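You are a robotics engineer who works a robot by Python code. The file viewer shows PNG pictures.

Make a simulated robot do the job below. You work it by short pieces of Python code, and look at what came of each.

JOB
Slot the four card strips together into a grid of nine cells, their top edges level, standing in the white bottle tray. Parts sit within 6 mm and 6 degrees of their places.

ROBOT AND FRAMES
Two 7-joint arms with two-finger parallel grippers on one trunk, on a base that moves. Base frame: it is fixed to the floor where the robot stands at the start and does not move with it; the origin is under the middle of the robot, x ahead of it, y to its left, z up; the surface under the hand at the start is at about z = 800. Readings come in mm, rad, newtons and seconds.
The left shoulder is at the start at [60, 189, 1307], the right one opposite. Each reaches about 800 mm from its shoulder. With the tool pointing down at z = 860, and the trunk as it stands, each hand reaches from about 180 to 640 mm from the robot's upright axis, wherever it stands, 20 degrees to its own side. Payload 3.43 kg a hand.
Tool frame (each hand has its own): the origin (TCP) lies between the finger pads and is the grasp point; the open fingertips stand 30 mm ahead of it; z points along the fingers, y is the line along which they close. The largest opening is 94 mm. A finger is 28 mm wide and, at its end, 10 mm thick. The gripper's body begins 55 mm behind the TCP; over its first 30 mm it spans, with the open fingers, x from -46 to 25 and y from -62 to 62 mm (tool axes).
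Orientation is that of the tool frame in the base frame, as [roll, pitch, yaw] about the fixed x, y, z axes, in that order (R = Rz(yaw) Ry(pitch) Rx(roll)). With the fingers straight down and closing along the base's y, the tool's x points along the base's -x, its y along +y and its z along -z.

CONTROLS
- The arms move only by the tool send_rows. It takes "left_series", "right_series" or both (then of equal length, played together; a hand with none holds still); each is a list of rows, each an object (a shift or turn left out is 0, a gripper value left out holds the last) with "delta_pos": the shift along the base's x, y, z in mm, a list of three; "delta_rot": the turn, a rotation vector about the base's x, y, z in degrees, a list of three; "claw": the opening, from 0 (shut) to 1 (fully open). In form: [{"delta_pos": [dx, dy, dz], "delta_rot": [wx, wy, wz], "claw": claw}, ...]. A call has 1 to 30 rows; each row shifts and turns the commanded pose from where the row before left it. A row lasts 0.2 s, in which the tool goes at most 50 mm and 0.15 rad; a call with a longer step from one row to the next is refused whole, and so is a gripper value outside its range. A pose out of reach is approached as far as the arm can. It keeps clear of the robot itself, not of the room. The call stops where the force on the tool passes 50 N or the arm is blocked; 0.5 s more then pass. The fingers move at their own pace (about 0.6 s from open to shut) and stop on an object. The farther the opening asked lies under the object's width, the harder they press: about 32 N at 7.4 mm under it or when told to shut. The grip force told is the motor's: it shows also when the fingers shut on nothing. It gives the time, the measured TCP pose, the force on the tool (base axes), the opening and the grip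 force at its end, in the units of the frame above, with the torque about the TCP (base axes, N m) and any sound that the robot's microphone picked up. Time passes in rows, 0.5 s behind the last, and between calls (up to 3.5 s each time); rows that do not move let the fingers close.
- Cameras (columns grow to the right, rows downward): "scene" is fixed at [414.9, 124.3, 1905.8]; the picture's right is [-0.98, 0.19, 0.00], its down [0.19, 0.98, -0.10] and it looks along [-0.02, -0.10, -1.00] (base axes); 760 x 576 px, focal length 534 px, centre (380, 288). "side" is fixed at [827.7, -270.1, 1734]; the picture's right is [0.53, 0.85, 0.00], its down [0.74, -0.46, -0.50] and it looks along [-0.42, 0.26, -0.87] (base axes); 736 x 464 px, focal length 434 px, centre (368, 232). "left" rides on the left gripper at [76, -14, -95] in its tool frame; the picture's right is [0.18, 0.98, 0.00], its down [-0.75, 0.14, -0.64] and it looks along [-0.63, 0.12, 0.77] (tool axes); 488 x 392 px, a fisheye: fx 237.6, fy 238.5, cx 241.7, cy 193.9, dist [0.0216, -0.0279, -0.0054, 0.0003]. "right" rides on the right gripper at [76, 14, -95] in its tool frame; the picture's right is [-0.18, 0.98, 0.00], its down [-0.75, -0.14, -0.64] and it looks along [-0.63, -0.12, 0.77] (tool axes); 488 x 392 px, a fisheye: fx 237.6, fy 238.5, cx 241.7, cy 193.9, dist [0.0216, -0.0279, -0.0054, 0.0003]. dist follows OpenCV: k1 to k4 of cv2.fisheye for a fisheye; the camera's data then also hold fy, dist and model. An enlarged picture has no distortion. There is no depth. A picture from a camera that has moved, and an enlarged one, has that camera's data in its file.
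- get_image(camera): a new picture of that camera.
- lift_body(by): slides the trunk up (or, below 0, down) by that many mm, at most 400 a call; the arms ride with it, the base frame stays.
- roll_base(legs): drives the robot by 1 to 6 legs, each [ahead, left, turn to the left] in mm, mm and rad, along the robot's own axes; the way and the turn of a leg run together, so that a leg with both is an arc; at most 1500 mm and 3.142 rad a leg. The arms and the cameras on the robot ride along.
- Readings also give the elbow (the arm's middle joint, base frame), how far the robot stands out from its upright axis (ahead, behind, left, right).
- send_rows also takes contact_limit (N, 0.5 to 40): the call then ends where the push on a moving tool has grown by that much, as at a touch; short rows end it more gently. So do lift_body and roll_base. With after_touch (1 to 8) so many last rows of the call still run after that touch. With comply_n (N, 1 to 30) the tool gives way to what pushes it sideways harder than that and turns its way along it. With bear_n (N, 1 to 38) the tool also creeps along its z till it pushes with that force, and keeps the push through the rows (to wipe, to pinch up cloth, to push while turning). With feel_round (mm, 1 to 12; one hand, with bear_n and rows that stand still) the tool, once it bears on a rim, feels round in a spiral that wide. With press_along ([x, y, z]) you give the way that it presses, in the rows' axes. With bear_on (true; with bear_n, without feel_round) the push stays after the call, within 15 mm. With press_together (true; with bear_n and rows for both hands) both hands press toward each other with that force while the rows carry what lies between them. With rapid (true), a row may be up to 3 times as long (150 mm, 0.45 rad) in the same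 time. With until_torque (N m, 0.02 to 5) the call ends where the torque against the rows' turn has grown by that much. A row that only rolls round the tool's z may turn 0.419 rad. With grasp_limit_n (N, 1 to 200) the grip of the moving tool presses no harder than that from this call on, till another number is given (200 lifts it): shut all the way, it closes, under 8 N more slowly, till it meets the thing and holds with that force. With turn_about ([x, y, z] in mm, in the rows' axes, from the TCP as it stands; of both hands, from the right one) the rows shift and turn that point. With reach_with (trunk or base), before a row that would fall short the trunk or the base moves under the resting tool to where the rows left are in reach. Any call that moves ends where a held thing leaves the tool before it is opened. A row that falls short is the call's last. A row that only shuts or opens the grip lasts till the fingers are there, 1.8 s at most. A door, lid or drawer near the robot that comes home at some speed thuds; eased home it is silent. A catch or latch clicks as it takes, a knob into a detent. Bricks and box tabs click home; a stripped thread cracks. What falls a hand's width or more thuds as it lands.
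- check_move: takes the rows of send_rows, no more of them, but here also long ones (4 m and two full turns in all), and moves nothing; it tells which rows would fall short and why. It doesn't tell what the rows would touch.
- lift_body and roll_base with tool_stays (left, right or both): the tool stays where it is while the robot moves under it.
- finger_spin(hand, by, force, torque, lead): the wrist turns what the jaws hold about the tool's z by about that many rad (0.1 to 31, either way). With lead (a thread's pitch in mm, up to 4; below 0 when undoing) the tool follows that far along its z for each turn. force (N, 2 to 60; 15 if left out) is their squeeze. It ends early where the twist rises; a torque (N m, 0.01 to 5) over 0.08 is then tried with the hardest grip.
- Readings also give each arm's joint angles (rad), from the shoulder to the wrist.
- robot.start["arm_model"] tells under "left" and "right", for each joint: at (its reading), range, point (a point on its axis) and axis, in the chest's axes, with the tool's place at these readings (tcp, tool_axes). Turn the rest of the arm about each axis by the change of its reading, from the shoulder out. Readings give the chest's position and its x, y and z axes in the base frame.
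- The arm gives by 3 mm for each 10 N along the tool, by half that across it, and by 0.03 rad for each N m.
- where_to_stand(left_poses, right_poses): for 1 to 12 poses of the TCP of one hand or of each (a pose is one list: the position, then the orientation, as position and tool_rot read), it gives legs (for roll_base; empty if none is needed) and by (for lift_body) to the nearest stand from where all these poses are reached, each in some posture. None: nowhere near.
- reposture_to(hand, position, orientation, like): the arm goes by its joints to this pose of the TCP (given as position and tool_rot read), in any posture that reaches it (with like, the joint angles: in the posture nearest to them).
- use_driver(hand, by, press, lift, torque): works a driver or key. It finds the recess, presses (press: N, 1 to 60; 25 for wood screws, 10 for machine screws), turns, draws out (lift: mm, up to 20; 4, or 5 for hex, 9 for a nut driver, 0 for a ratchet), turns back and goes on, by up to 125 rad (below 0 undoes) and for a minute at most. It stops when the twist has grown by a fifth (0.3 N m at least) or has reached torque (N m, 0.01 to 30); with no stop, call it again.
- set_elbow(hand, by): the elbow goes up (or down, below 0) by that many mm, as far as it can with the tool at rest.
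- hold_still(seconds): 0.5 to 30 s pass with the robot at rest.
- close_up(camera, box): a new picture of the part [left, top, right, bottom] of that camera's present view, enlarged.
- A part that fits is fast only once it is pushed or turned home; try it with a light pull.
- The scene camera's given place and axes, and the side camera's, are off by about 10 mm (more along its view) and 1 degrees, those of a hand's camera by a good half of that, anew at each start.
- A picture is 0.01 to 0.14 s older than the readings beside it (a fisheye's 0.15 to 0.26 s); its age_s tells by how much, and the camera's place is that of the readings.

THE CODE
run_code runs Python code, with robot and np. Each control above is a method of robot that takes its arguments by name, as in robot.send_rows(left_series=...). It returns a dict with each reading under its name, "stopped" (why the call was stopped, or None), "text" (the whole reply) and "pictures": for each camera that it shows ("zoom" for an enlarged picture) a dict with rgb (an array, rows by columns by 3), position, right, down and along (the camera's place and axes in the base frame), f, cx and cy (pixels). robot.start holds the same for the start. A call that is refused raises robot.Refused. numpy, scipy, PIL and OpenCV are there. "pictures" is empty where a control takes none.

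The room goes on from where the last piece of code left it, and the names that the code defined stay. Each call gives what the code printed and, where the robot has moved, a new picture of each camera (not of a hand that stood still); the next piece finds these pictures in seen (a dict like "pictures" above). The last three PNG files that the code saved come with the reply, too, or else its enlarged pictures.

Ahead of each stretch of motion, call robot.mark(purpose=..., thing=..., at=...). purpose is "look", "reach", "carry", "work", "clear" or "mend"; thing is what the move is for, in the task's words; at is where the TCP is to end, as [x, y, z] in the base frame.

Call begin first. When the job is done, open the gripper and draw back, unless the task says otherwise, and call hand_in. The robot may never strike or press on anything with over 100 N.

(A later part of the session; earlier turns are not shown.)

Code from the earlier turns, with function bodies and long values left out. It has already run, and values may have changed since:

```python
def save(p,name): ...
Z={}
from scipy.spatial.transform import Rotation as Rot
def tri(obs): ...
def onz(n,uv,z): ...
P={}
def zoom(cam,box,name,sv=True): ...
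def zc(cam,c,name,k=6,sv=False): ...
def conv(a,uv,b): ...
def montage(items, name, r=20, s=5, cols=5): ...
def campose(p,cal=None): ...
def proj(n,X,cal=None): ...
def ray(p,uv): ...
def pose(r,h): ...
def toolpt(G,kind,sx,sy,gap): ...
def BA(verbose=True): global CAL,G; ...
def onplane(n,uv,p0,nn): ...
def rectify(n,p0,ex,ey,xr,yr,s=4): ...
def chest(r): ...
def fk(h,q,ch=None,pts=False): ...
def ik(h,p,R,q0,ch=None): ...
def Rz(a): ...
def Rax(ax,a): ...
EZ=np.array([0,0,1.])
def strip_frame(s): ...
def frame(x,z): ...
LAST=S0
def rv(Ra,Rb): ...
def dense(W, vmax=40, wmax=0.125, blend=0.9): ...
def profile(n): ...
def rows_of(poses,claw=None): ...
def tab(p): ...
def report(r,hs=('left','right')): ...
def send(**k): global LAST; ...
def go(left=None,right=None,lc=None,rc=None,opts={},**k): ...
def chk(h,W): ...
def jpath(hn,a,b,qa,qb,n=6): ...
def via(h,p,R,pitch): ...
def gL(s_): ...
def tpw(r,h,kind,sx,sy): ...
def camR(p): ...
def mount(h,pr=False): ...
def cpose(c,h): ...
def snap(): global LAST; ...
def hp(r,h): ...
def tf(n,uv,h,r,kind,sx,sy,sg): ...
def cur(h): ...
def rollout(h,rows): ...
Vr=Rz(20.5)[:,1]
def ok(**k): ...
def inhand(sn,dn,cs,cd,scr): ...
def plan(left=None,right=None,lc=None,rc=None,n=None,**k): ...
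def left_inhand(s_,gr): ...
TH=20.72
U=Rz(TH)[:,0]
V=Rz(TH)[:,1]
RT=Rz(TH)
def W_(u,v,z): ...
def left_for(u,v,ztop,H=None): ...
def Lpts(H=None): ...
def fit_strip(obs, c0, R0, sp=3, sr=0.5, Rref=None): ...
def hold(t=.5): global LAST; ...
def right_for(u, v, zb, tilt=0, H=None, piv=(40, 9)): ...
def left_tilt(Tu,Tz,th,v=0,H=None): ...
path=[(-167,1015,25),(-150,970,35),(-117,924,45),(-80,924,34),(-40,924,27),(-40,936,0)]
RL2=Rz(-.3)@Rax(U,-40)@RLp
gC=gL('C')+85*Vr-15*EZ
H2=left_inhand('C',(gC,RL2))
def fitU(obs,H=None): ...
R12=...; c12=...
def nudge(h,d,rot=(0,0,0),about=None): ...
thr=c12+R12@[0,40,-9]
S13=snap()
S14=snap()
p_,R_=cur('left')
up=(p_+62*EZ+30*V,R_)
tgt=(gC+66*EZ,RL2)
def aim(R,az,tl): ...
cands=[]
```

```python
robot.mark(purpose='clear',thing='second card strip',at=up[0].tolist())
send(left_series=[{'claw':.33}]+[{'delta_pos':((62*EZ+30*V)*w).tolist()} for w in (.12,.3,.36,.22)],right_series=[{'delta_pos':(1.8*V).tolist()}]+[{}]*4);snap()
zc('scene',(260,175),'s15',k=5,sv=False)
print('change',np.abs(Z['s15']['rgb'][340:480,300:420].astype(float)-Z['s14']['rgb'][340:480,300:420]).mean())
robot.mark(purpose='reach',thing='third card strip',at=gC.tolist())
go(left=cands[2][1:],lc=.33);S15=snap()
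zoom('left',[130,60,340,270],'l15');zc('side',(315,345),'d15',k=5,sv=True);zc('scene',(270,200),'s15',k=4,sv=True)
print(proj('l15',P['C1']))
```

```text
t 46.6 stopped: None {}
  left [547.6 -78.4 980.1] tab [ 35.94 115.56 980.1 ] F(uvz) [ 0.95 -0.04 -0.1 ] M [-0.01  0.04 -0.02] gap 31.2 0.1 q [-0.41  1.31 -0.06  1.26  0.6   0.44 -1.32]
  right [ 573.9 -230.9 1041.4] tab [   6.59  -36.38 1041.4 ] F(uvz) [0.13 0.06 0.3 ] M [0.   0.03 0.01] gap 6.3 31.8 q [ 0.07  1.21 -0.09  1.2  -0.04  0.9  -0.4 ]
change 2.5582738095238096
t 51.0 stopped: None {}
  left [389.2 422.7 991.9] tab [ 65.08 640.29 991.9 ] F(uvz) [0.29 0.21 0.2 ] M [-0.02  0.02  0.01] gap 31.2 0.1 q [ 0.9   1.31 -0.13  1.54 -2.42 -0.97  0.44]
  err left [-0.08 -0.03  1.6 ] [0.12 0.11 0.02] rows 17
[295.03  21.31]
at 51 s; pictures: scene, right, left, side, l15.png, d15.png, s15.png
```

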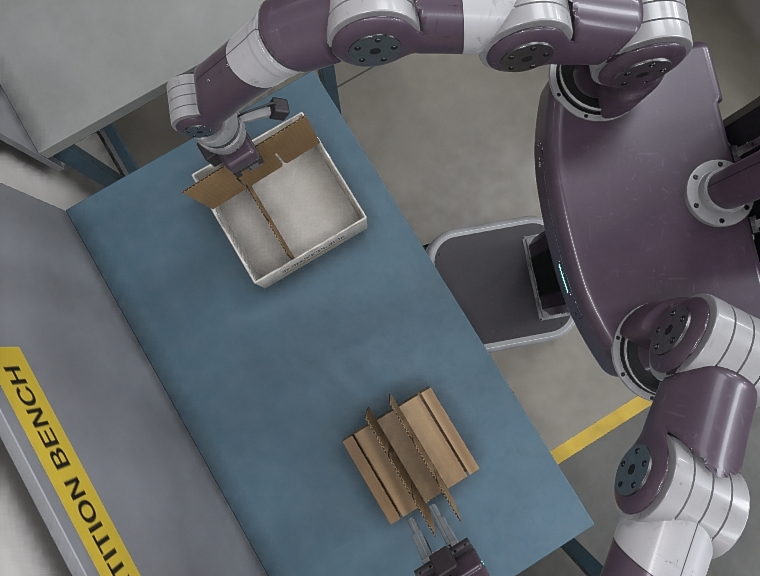

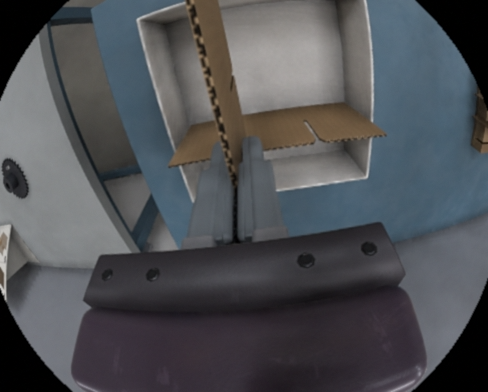

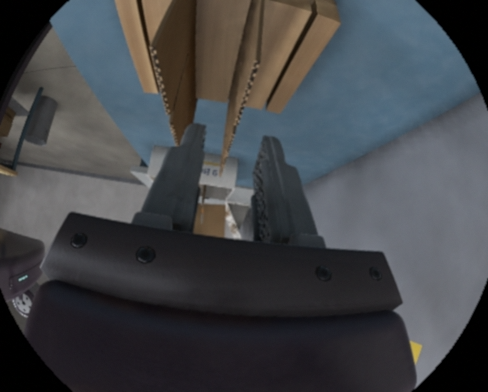

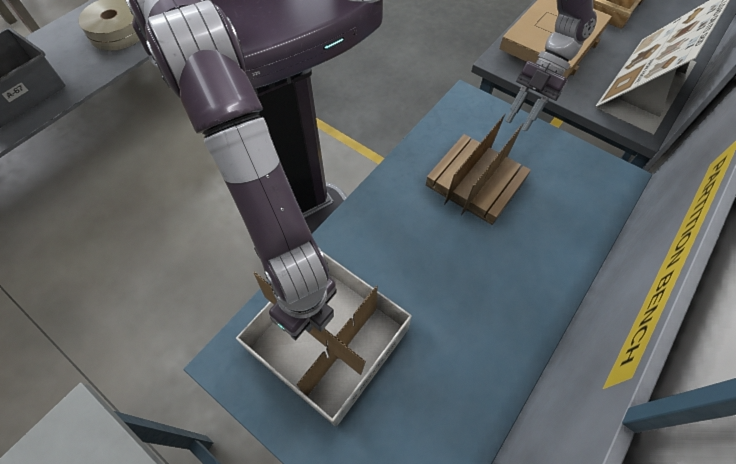

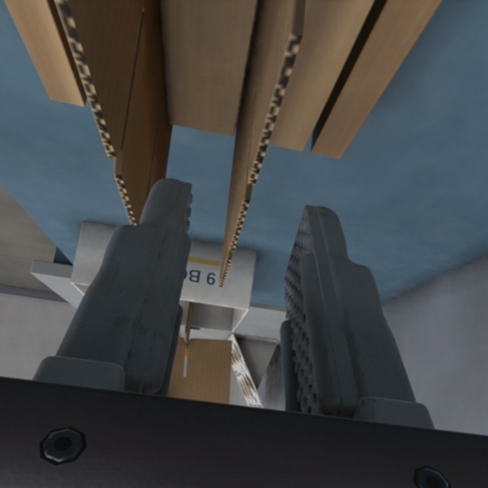

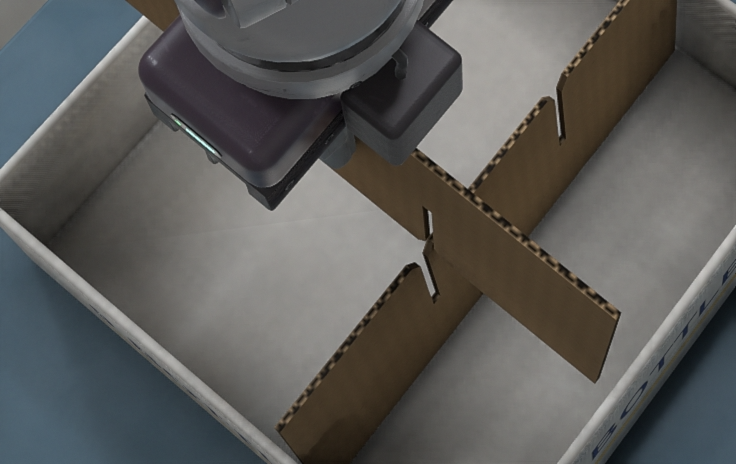

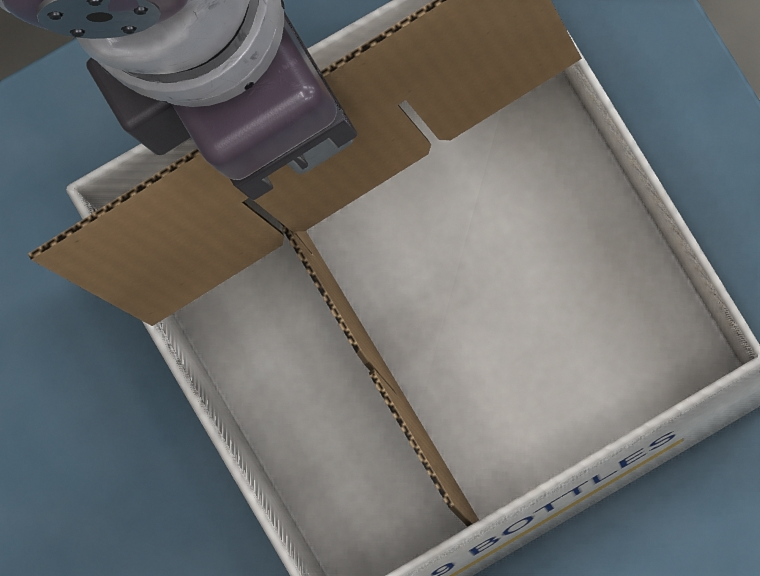

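```python
for S in (S13,S14,S15): print(S['chest axes'][2],S['chest position'],tab(hp(S,'right')[0]),tab(pose(S,'right')[0]))
pl=plan(left=[(gC,RL2)],vmax=22,lc=.33)
pl['left_series']+=[{'claw':.33},{'claw':0}]
r=send(**pl);S16=snap();print(Rz(-TH)@(cur('left')[0]-gC),np.degrees(Rz(-TH)@rv(RL2,cur('left')[1])))
H2=left_inhand('C',cur('left'));print(H2)
zoom('scene',[325,400,465,570],'s16')
```

```text
[0.0028, -0.0009, 1.0] [4.0, -2.1, 1313.6] [   6.57  -36.92 1041.24] [   7.33  -37.52 1042.  ]
[0.0028, -0.0009, 1.0] [4.1, -2.2, 1313.6] [   6.54  -36.99 1041.34] [   7.3   -37.61 1042.1 ]
[0.0023, 0.001, 1.0] [2.8, 1.3, 1312.2] [   8.7   -33.61 1042.1 ] [   8.46  -33.98 1042.7 ]
t 52.9 stopped: None {}
  left [388.8 423.7 924.2] tab [ 65.06 641.37 924.2 ] F(uvz) [-0.18 -0.47  0.6 ] M [-0.   -0.03 -0.01] gap 6.5 31.9 q [ 0.9   1.5  -0.11  1.37 -2.4  -0.95  0.41]
[ 0.26  0.35 -0.33] [-0.1   0.13 -0.09]
(array([-75.16,   0.  ,  43.25]), array([[ 0.  ,  0.76, -0.64],
       [ 1.  ,  0.  ,  0.  ],
       [ 0.  , -0.64, -0.76]]))
at 53 s; pictures: scene, left, side, s16.png
```

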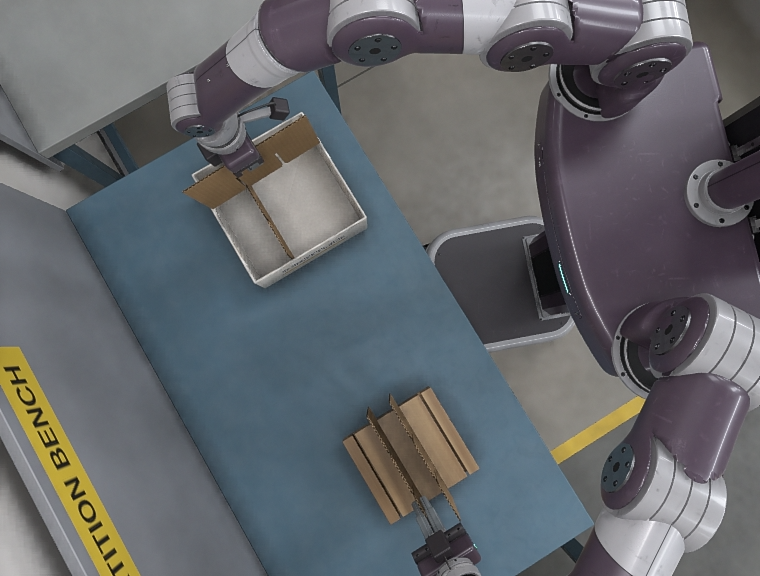

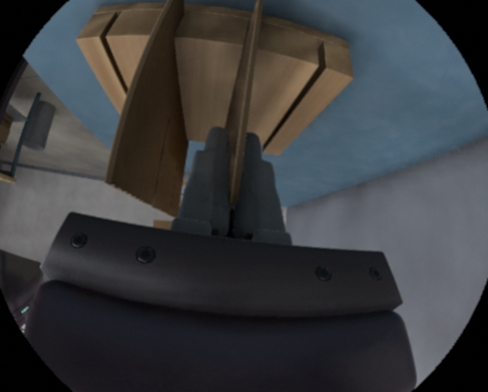

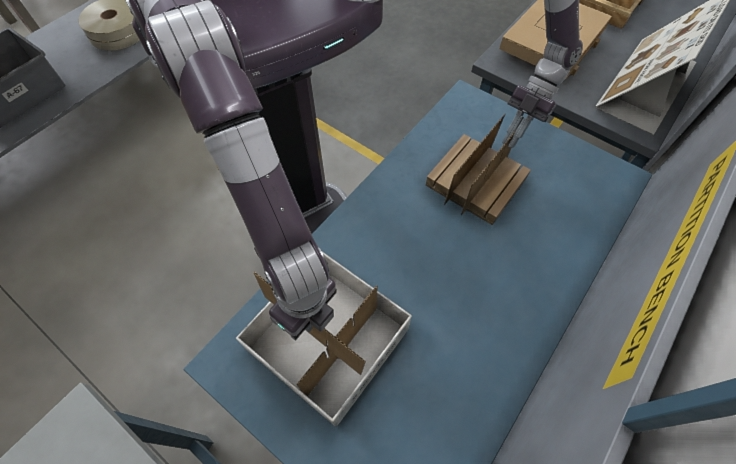

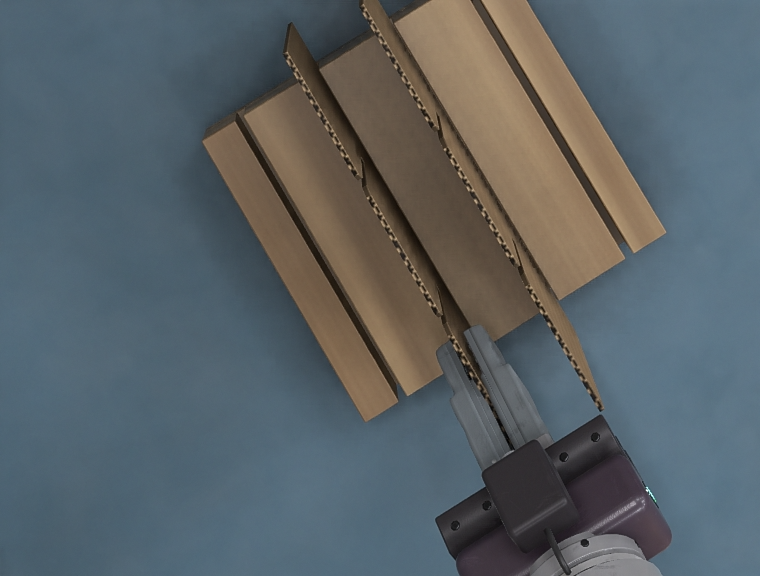

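```python
HL=H2
p_,R_=cur('left')
W=[(p_+55*EZ,R_),(p_+160*EZ-35*Vr-4*U,R_),left_tilt(-190,1032,30,v=130),left_tilt(-186,1019,30,v=3)]
pl=plan(left=W)
for p,R in rollout('left',pl['left_series']):
    c,Rs=HL;print([tab(p+R@(c+Rs@np.array(m))).round(0).tolist() for m in [(0,-117.5,-130),(0,117.5,-130),(0,-117.5,-95)]])
robot.mark(purpose='carry',thing='third card strip',at=left_tilt(-40,933.5,0)[0].tolist())
go(left=W);S17=snap();report(LAST)
print({k:tab(x) for k,x in Lpts().items()},tab(hp(LAST,'right')[0]))
zoom('scene',[240,70,440,260],'s17');zoom('side',[215,200,395,400],'d17');zoom('right',[120,0,400,200],'r17')
```

```text
[[64.0, 439.0, 809.0], [65.0, 674.0, 810.0], [64.0, 439.0, 844.0]]
[[64.0, 439.0, 823.0], [65.0, 674.0, 823.0], [64.0, 439.0, 858.0]]
[[63.0, 437.0, 853.0], [65.0, 672.0, 853.0], [64.0, 437.0, 888.0]]
[[62.0, 430.0, 891.0], [64.0, 665.0, 891.0], [63.0, 429.0, 926.0]]
[[61.0, 417.0, 928.0], [62.0, 652.0, 928.0], [61.0, 417.0, 963.0]]
[[57.0, 400.0, 957.0], [58.0, 635.0, 957.0], [56.0, 400.0, 992.0]]
[[45.0, 374.0, 964.0], [47.0, 609.0, 965.0], [44.0, 374.0, 999.0]]
[[30.0, 340.0, 959.0], [31.0, 575.0, 959.0], [27.0, 340.0, 994.0]]
[[14.0, 307.0, 954.0], [15.0, 542.0, 954.0], [10.0, 307.0, 989.0]]
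[[-1.0, 274.0, 949.0], [-0.0, 509.0, 950.0], [-7.0, 274.0, 984.0]]
[[-17.0, 241.0, 945.0], [-16.0, 476.0, 945.0], [-24.0, 241.0, 979.0]]
[[-32.0, 208.0, 940.0], [-32.0, 443.0, 941.0], [-41.0, 208.0, 974.0]]
[[-48.0, 175.0, 936.0], [-48.0, 410.0, 937.0], [-58.0, 175.0, 970.0]]
[[-64.0, 141.0, 932.0], [-63.0, 376.0, 933.0], [-76.0, 141.0, 965.0]]
[[-79.0, 108.0, 929.0], [-79.0, 343.0, 929.0], [-93.0, 108.0, 961.0]]
[[-95.0, 75.0, 925.0], [-95.0, 310.0, 926.0], [-110.0, 75.0, 957.0]]
[[-111.0, 42.0, 922.0], [-111.0, 277.0, 922.0], [-128.0, 42.0, 953.0]]
[[-122.0, 7.0, 919.0], [-122.0, 242.0, 919.0], [-139.0, 7.0, 949.0]]
[[-124.0, -31.0, 915.0], [-124.0, 204.0, 915.0], [-141.0, -31.0, 945.0]]
[[-123.0, -71.0, 911.0], [-123.0, 164.0, 911.0], [-140.0, -71.0, 941.0]]
[[-122.0, -100.0, 908.0], [-122.0, 135.0, 908.0], [-139.0, -100.0, 938.0]]
[[-121.0, -114.0, 907.0], [-122.0, 121.0, 907.0], [-139.0, -114.0, 937.0]]
Traceback (most recent call last):
  File "code43", line 9, in <module>
    go(left=W);S17=snap();report(LAST)
    ~~^^^^^^^^
  File "code11", line 43, in go
    assert 'fall short' not in c['text'] or 'no row' in c['text'],c['text']
           ^^^^^^^^^^^^^^^^^^^^^^^^^^^^^^^^^^^^^^^^^^^^^^^^^^^^^^
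AssertionError: left hand would fall short: row 17 (row 17: the arm would meet the robot's body; short by 37.0 mm and 0.035 rad; another posture of the arm reaches the last pose; with reach_with the robot looks for a place from which the rows are in reach)
at 53 s; pictures: scene, side
```

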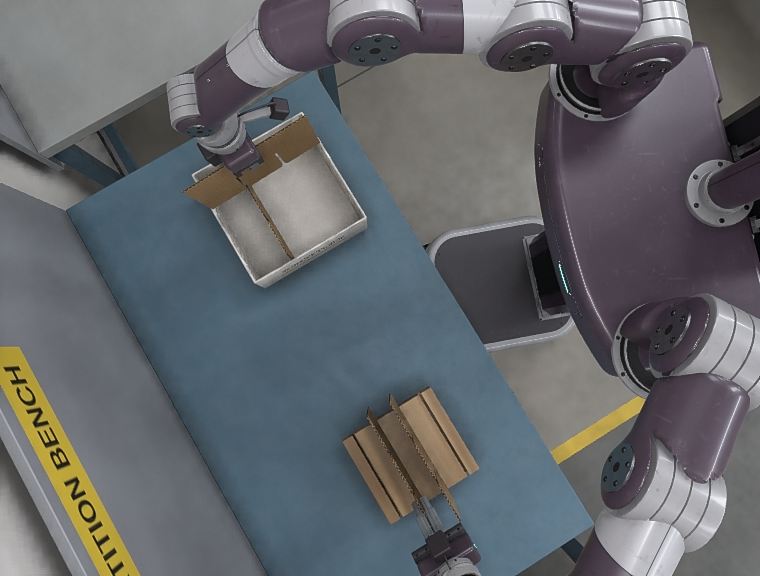

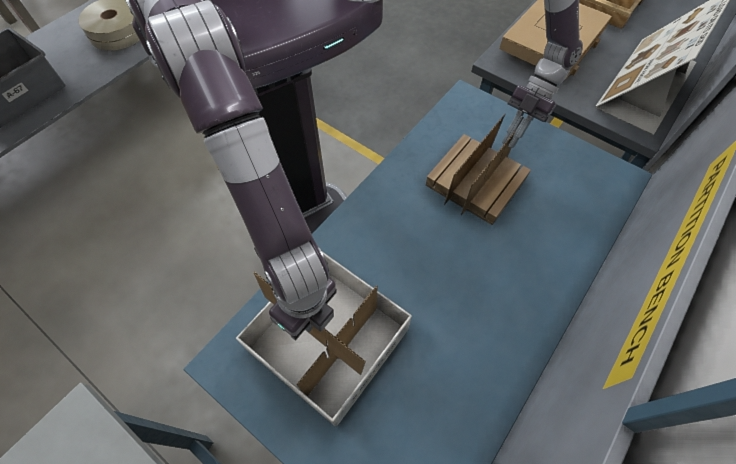

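```python
ENT=[(-173,1000,32),(-150,960,40),(-118,923,45),(-80,922,34),(-44,921.5,29),(-40.3,927,22.5),(-40,933.8,11),(-40,936.3,0)]
for mid,end in [((-160,1040,12,110),(-178,1021,26,3)),((-155,1040,8,105),(-172,1023,22,3))]:
    W=[(p_+55*EZ,R_),(p_+160*EZ-35*Vr-4*U,R_),left_tilt(*mid),left_tilt(*end)]
    print(mid,ok(left=W))
    at,tot=dense([W[-1]]+[left_tilt(*a) for a in ENT],vmax=12,wmax=.06,blend=.3)
    chk('left',W+[at(s) for s in np.linspace(0,1,26)[1:]])
```

```text
(-160, 1040, 12, 110) every row is in reach
left every row is in reach
(-155, 1040, 8, 105) every row is in reach
left every row is in reach
at 53 s; pictures: scene, side
```

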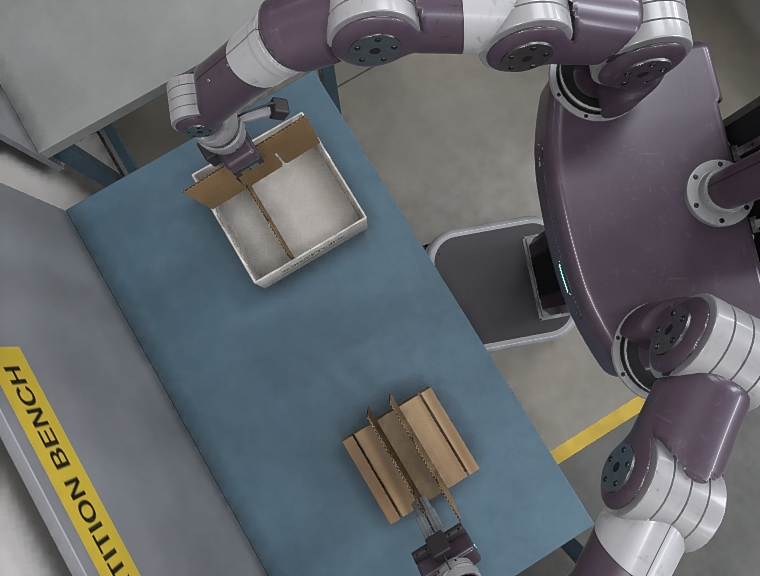

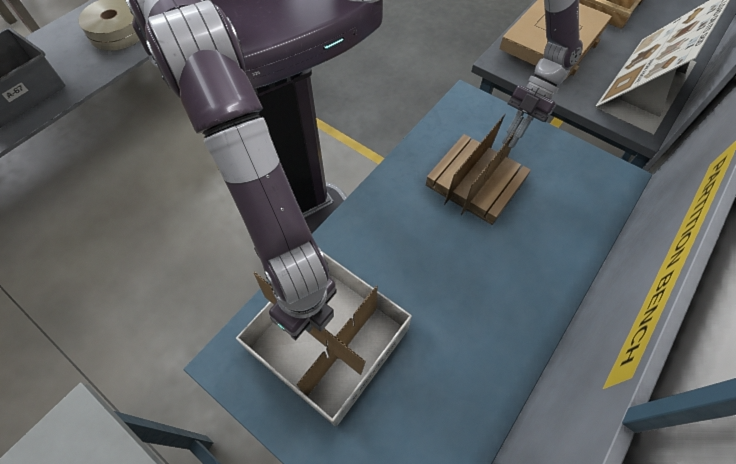

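```python
W=[(p_+55*EZ,R_),(p_+160*EZ-35*Vr-4*U,R_),left_tilt(-158,1041,10,v=125),left_tilt(-178,1021,26,v=3)]
robot.mark(purpose='carry',thing='third card strip',at=left_tilt(-40,933.5,0)[0].tolist())
go(left=W,vmax=34,wmax=.08);S17=snap();report(LAST)
print({k:tab(x) for k,x in Lpts().items()},tab(hp(LAST,'right')[0]))
zoom('scene',[240,70,440,260],'s17');zoom('side',[215,200,395,400],'d17');zoom('right',[120,0,400,200],'r17')
```

```text
t 58.7 stopped: None {}
  left [ 363.4 -175.2 1007.6] tab [-170.59   90.19 1007.6 ] F(uvz) [ 0.08 -0.35 -0.5 ] M [ 0.02 -0.02 -0.01] gap 6.5 31.7 q [-0.95  0.95  0.3   1.9   0.22 -0.81 -0.65]
  err left [0.69 1.84 0.38] [ 0.04  0.04 -0.08] rows 24
t 58.7 stopped: None {}
  left [ 363.4 -175.2 1007.6] tab [-170.59   90.19 1007.6 ] F(uvz) [ 0.08 -0.35 -0.5 ] M [ 0.02 -0.02 -0.01] gap 6.5 31.7 q [-0.95  0.95  0.3   1.9   0.22 -0.81 -0.65]
  right [ 574.1 -230.1 1042.2] tab [   7.06  -35.7  1042.2 ] F(uvz) [0.59 0.42 0.2 ] M [ 0.03 -0.    0.01] gap 6.3 32.0 q [ 0.07  1.19 -0.07  1.18 -0.04  0.91 -0.4 ]
{'t0': array([-177.97, -112.76, 1021.2 ]), 't1': array([-177.64,  122.24, 1021.52]), 'b0': array([-120.94, -112.68,  904.38]), 'b1': array([-120.6 ,  122.31,  904.7 ]), 's0': array([-148.69,  -35.22,  961.55]), 's1': array([-148.57,   44.78,  961.66])} [   7.93  -35.61 1042.02]
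at 59 s; pictures: scene, left, side, s17.png, d17.png, r17.png
```

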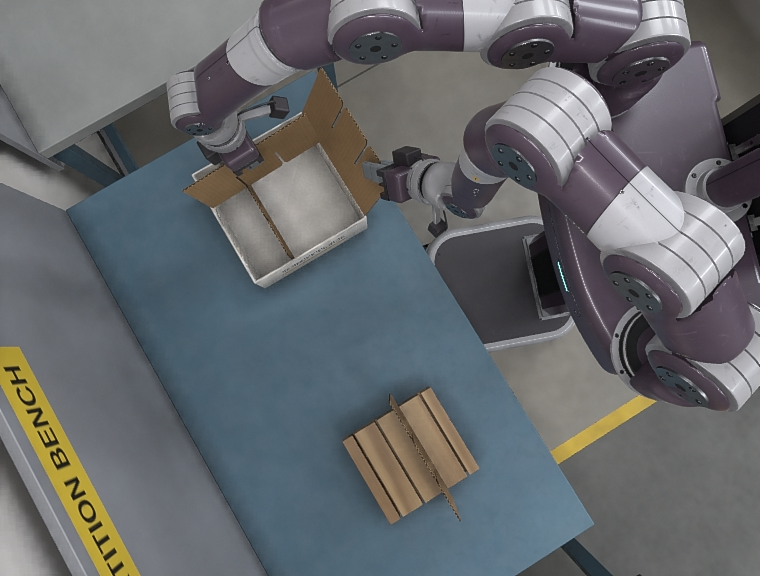

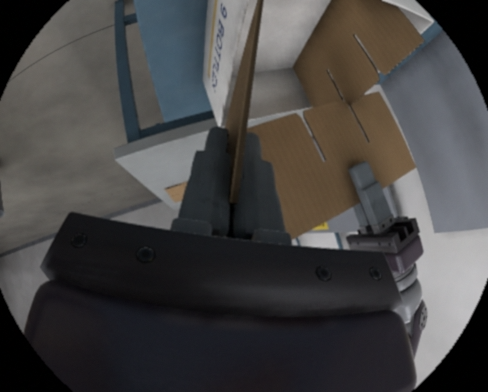

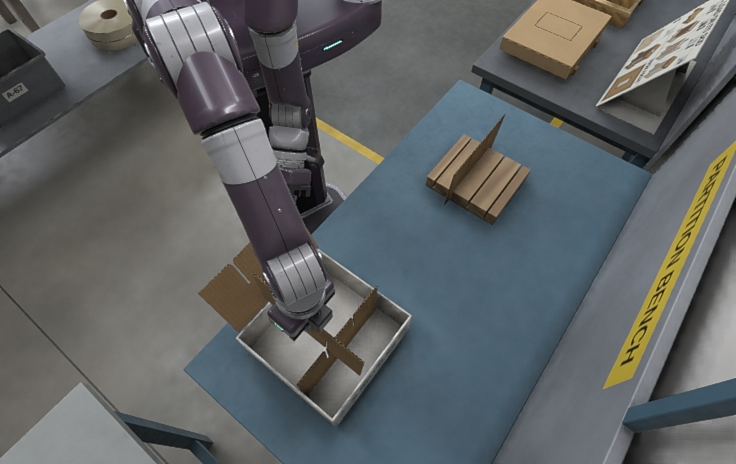

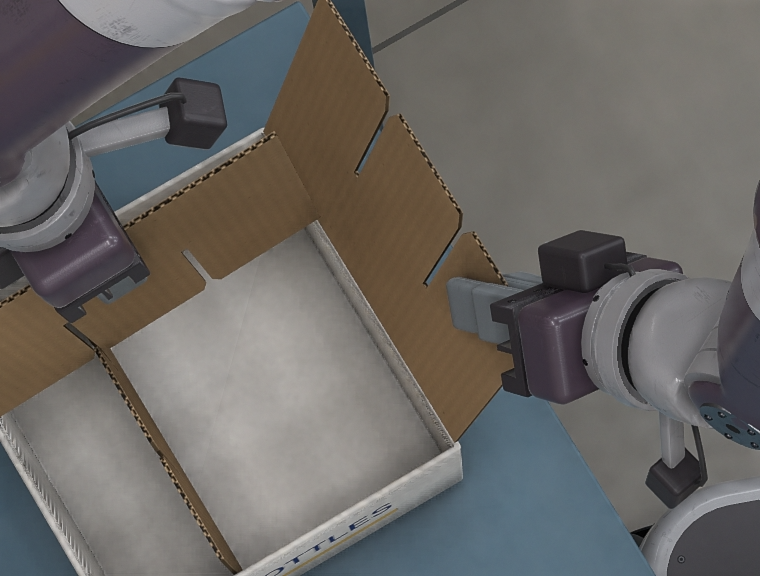

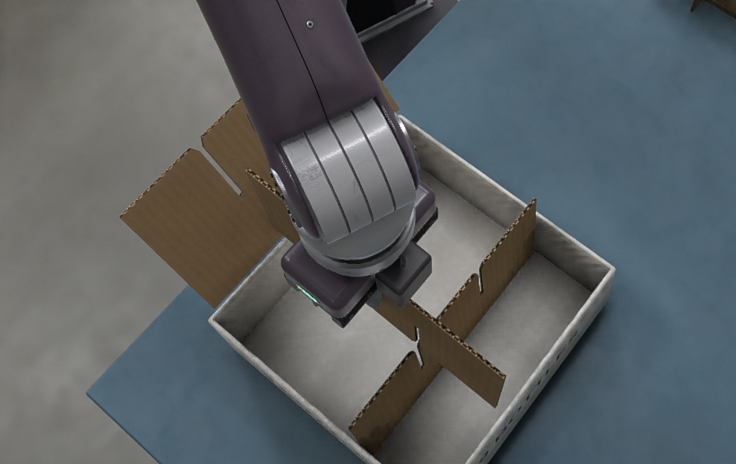

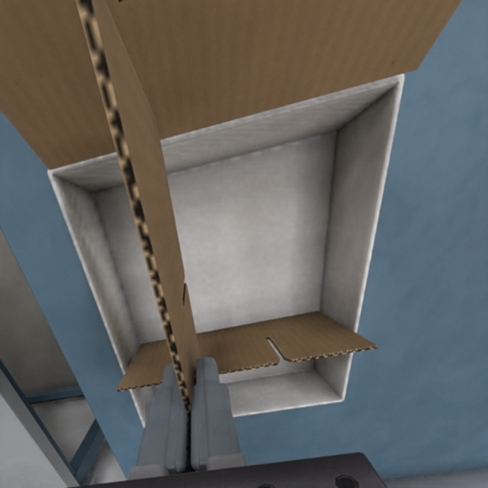

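```python
p,R=cur('left')
c17,R17=fit_strip([('s17',(457,442),(1.5,117.5,-130),1),('s17',(264,131),(1.5,-117.5,-130),1),('s17',(387,93),(0,-46.1,0),1.5),('s17',(400,115),(0,-33.9,0),1.5),('s17',(460,211),(0,33.9,0),1.5),('s17',(473,232),(0,46.1,0),1.5),
 ('d17',(121,215),(0,-117.5,0),1),('d17',(215,308),(1.5,-117.5,-130),1),('r17',(50,170),(1.5,-117.5,-130),2),('r17',(417,69),(1.5,117.5,-130),2)],p+R@HL[0],R@HL[1])
print('foot',tab(c17+R17@[0,-117.5,-130]),tab(c17+R17@[0,117.5,-130]))
print('tray in r17',proj('r17',P['T1']),proj('r17',P['T2']))
c_,R_u=fitU([('s17',(318,220),(1.5,-117.5,0),1),('s17',(273,134),(0,-117.5,-130),1),('s17',(3,415),(1.5,None,0),1),('d17',(496,407),(-1.5,117.5,0),.8),('d17',(506,376),(0,117.5,-130),.8),('d17',(246,169),(0,-117.5,-130),.8)])
zoom('left',[260,40,420,180],'l17');zc('scene',(335,170),'s17b',k=4.5,sv=True);zc('side',(315,345),'d17b',k=5,sv=True)
```

```text
res [-2.2 -0.5 -0.7 -0.   0.7  2.  -0.5 -0.8  1.2  1.8  0.1 -0.1 -1.   1.4 -0.5  0.6  1.  -1.5  1.2 -1.7]
centre [-177.29    4.74 1020.22] rot(uvz) [ -0.2  -25.68   0.21] | prior [-177.8     4.74 1021.36] [  0.06 -26.02  -0.1 ]
foot [-120.62 -113.1   903.56] [-121.28  121.9   902.56]
tray in r17 [ 50.92 169.93] [401.93  74.62]
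res [ 0.5 -1.   0.6 -0.9 -0.3  0.7  0.7 -0.3  0.1  1.6  0.1]
centre [  0.6  -33.94 926.36] rot(uvz) [0.4  4.63 0.17] | prior [ -1.41 -35.45 926.15] [0.11 4.88 0.15]
   near_corner [-116.52  -34.32  935.85]
   near_slot [-39.27 -34.07 929.59]
   far_slot [ 40.46 -33.81 923.14]
   far_throat [ 41.19 -33.88 932.11]
   far_corner [117.71 -33.56 916.88]
  in hand [ -2.99   1.5  115.92] [-0.3  -0.26 -0.04]
at 59 s; pictures: l17.png, s17b.png, d17b.png
```

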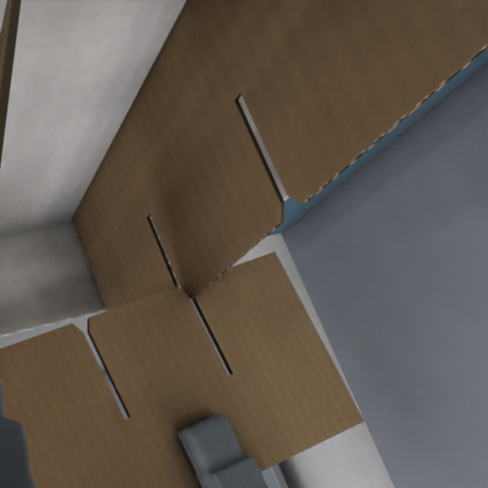

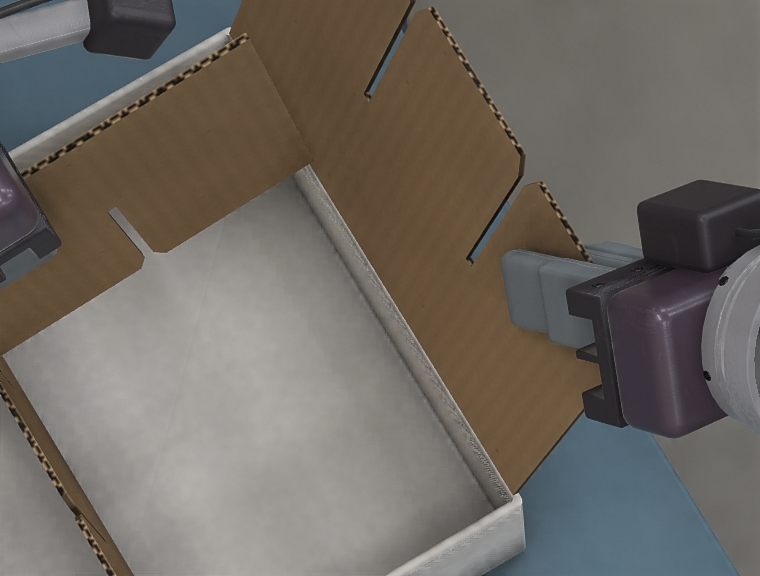

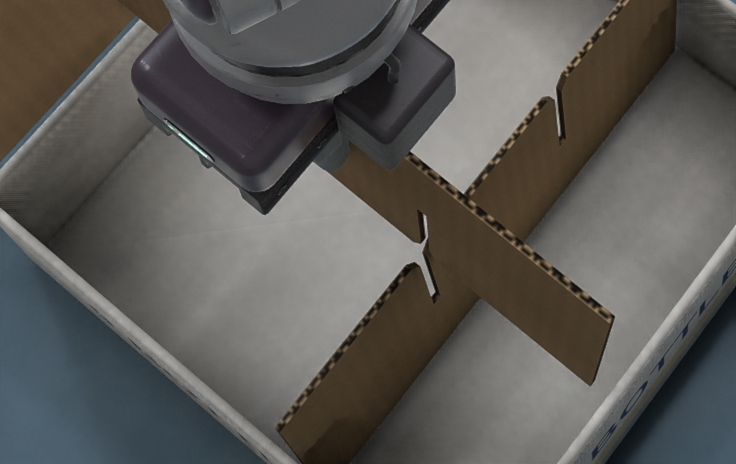

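```python
p,R=cur('left')
HL=((HL[0]+(c17-p)@R)/2,HL[1])
VL=.5
def ent(pts):
    out=[]
    for a,b in zip(pts,pts[1:]):
        for s in (.5,1): out.append(left_tilt(*(np.array(a)*(1-s)+np.array(b)*s),v=VL))
    return out
go(left=[left_tilt(-177,1013,28.5,v=VL)]+ent([(-177,1013,28.5)]+ENT[:3]),vmax=5.5,wmax=.03,opts=dict(contact_limit=3));S18=snap();report(LAST)
print({k:tab(x) for k,x in Lpts().items()},tab(hp(LAST,'right')[0]))
zoom('scene',[200,90,400,290],'s18');zoom('side',[215,230,395,420],'d18');zoom('right',[120,0,400,200],'r18')
```

```text
t 64.2 stopped: None {}
  left [ 424.  -157.7  913. ] tab [-107.72   85.12  913.  ] F(uvz) [0.2  0.25 0.5 ] M [-0.01 -0.02  0.01] gap 6.5 32.0 q [-0.89  1.36  0.3   1.52  0.38 -1.03 -0.98]
  err left [-0.12 -0.73  0.38] [-0.16 -0.13  0.25] rows 24
t 64.2 stopped: None {}
  left [ 424.  -157.7  913. ] tab [-107.72   85.12  913.  ] F(uvz) [0.2  0.25 0.5 ] M [-0.01 -0.02  0.01] gap 6.5 32.0 q [-0.89  1.36  0.3   1.52  0.38 -1.03 -0.98]
  right [ 574.1 -230.2 1042.2] tab [   7.02  -35.79 1042.2 ] F(uvz) [ 0.89  0.95 -0.7 ] M [ 0.01  0.02 -0.02] gap 6.3 32.1 q [ 0.07  1.19 -0.06  1.18 -0.04  0.91 -0.4 ]
{'t0': array([-117.7 , -117.8 ,  923.91]), 't1': array([-118.44,  117.2 ,  923.22]), 'b0': array([ -25.45, -117.77,  832.31]), 'b1': array([-26.2 , 117.22, 831.61]), 's0': array([-70.76, -40.29, 876.83]), 's1': array([-71.01,  39.71, 876.59])} [   7.93  -35.6  1042.02]
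at 64 s; pictures: scene, left, side, s18.png, d18.png, r18.png
```

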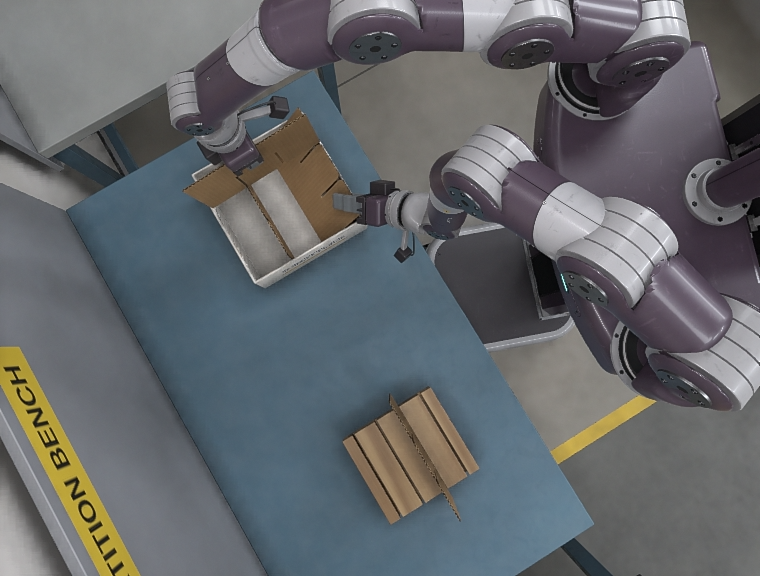

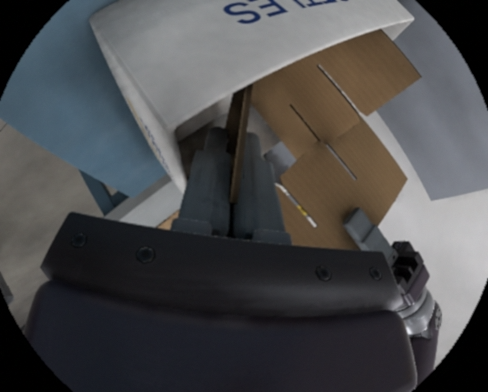

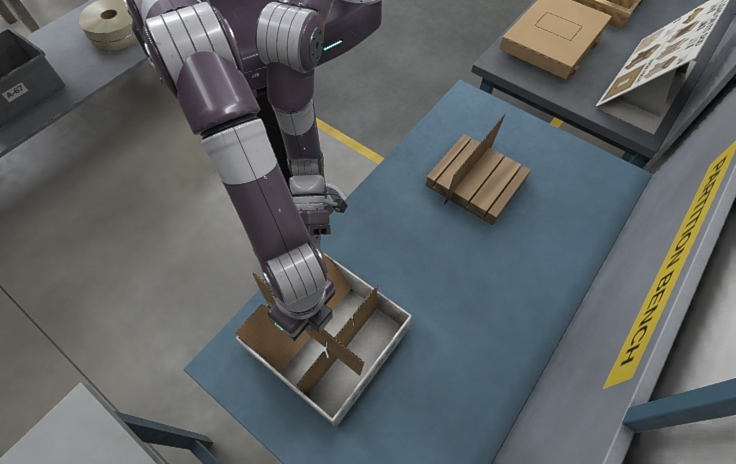

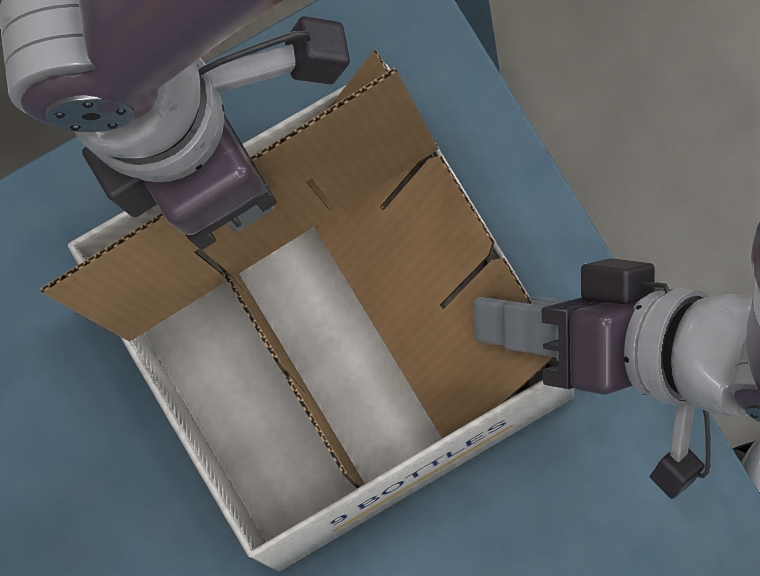

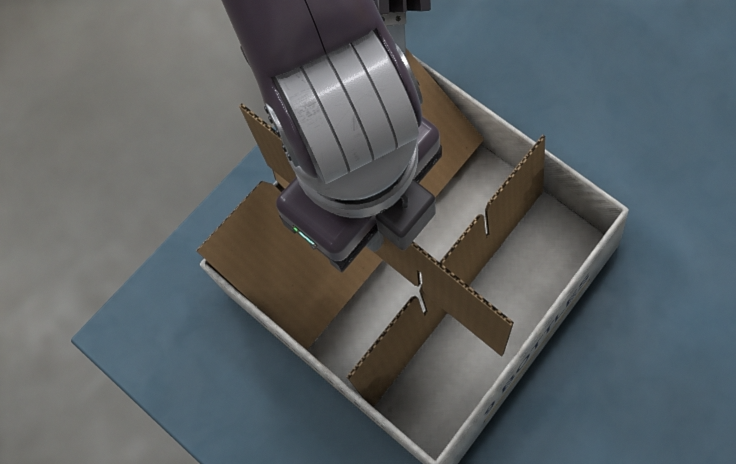

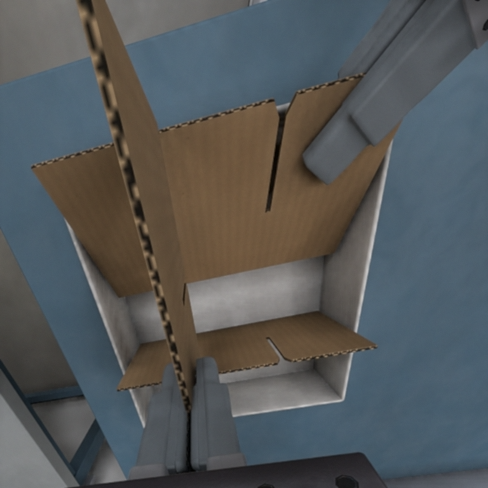

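```python
p,R=cur('left')
c18,R18=fit_strip([('s18',(375,51),(0,-117.5,0),1),('s18',(316,228),(1.5,None,-130),1),('s18',(441,438),(1.5,None,-130),1),('s18',(492,241),(0,33.9,0),1.5),('s18',(504,260),(0,46.1,0),1.5),
 ('d18',(197,250),(0,-117.5,0),1),('d18',(482,143),(1.5,117.5,-130),1),('d18',(309,349),(1.5,None,-130),1)],p+R@HL[0],R@HL[1],sp=1.5,sr=.3)
HL=((HL[0]+(c18-p)@R)/2,HL[1])
E2=[(-118,923,45),(-80,922,34),(-43.5,921.5,29),(-39.7,927,22.5),(-39.4,933.5,11),(-39.4,935.8,0)]
go(left=ent(E2),vmax=5.5,wmax=.04,blend=.6,opts=dict(contact_limit=3));S19=snap();report(LAST)
print({k:tab(x) for k,x in Lpts().items()},tab(hp(LAST,'right')[0]))
zoom('scene',[180,100,380,280],'s19');zoom('side',[235,265,395,405],'d19');zoom('left',[170,110,380,250],'l19');zoom('right',[120,0,400,200],'r19',sv=False)
```

```text
res [ 0.2 -1.1  0.7 -0.3  0.6  1.  -1.  -1.2 -0.   0.9  1.9 -1.7 -0.8]
centre [-118.05   -0.58  920.59] rot(uvz) [ -0.55 -45.03   0.2 ] | prior [-118.07   -0.3   923.57] [ -0.09 -45.2    0.24]
t 70.3 stopped: None {}
  left [ 488.4 -132.4  922.3] tab [-38.53  86.   922.3 ] F(uvz) [-0.9  -0.41  0.1 ] M [-0.01 -0.02 -0.02] gap 6.5 32.2 q [-0.47  1.38  0.04  1.44 -1.05 -0.52  0.38]
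  err left [-0.2   0.01  0.14] [-0.18  0.16 -0.1 ] rows 28
t 70.3 stopped: None {}
  left [ 488.4 -132.4  922.3] tab [-38.53  86.   922.3 ] F(uvz) [-0.9  -0.41  0.1 ] M [-0.01 -0.02 -0.02] gap 6.5 32.2 q [-0.47  1.38  0.04  1.44 -1.05 -0.52  0.38]
  right [ 574.3 -230.  1042.2] tab [   7.28  -35.68 1042.2 ] F(uvz) [-0.4   0.36  0.5 ] M [-0.   -0.03 -0.02] gap 6.3 31.5 q [ 0.07  1.19 -0.06  1.19 -0.04  0.9  -0.4 ]
{'t0': array([ -39.71, -116.41,  935.92]), 't1': array([-39.46, 118.59, 935.34]), 'b0': array([ -40.01, -116.73,  805.92]), 'b1': array([-39.76, 118.27, 805.34]), 's0': array([-39.78, -39.07, 869.23]), 's1': array([-39.7 ,  40.93, 869.03])} [   8.15  -35.59 1042.09]
at 70 s; pictures: scene, left, side, s19.png, d19.png, l19.png
```

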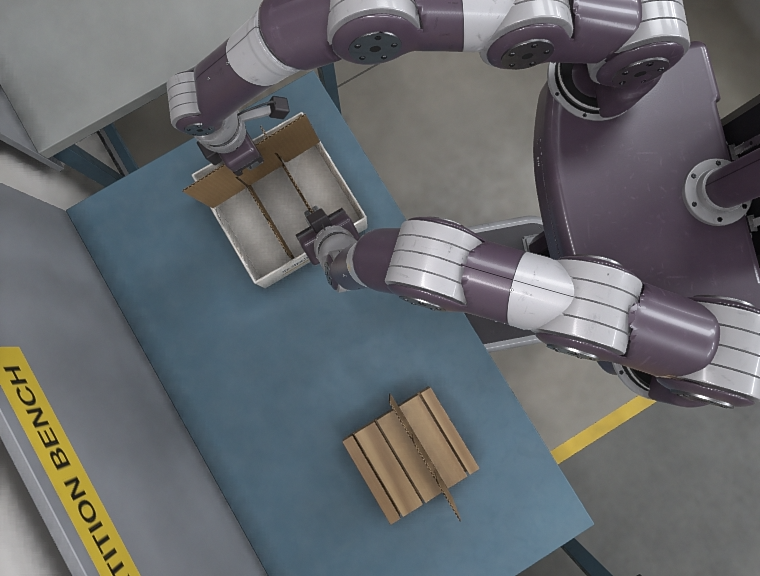

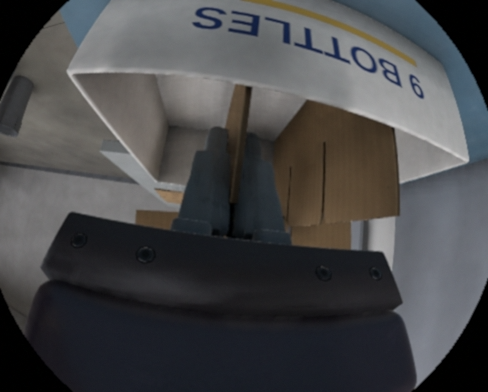

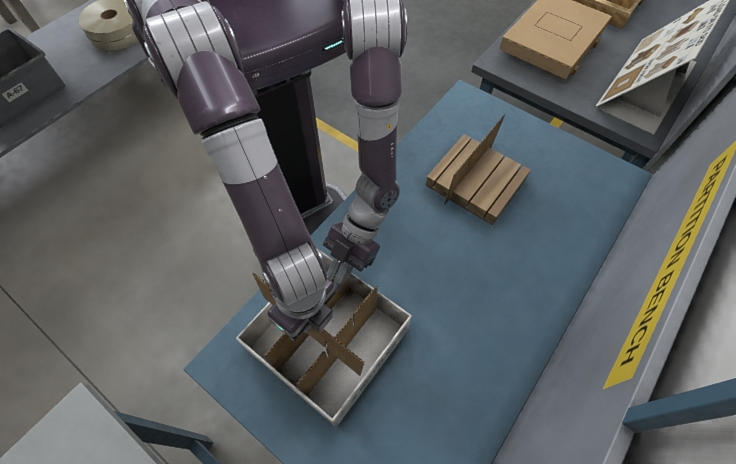

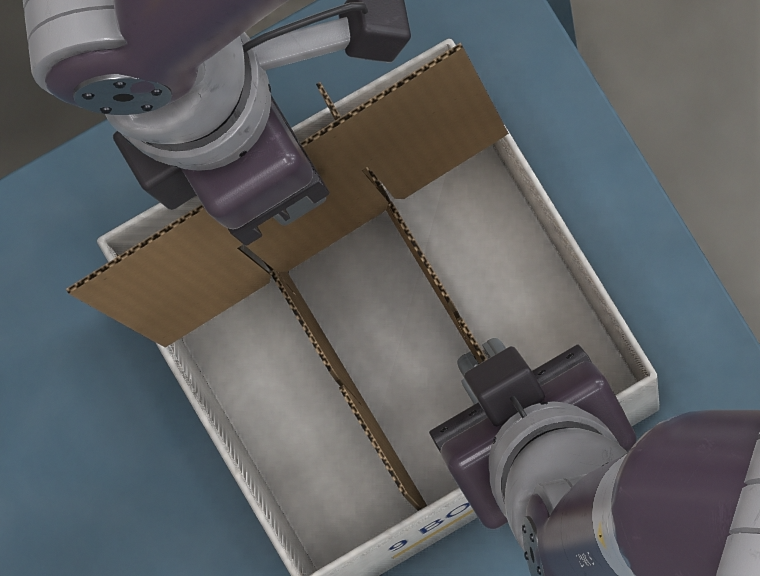

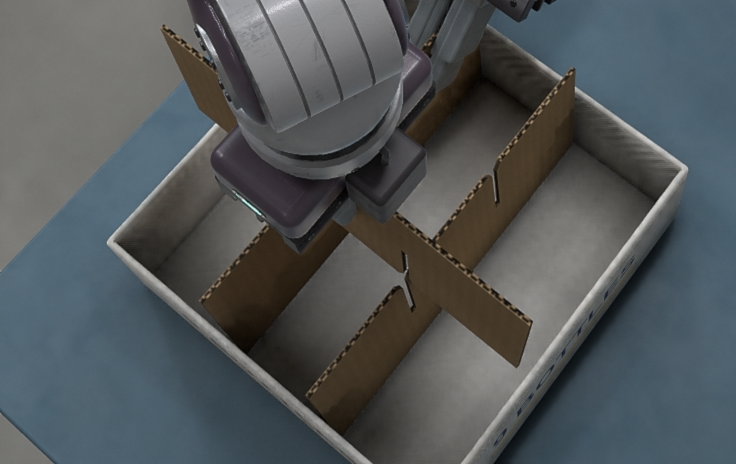

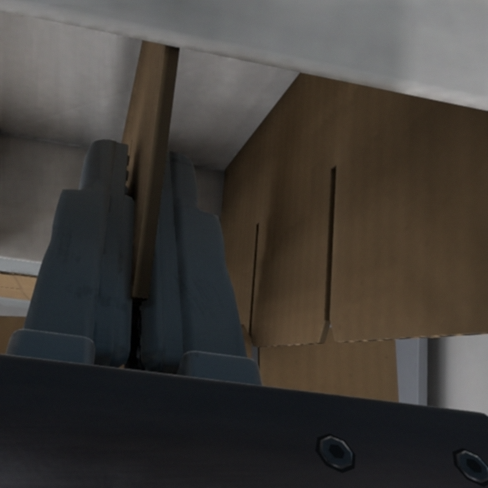

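```python
zc('scene',(275,175),'s19b',sv=True);zc('side',(305,362),'d19b',sv=True);zc('side',(350,305),'d19c',sv=True)
```

```text
at 70 s; pictures: s19b.png, d19b.png, d19c.png
```

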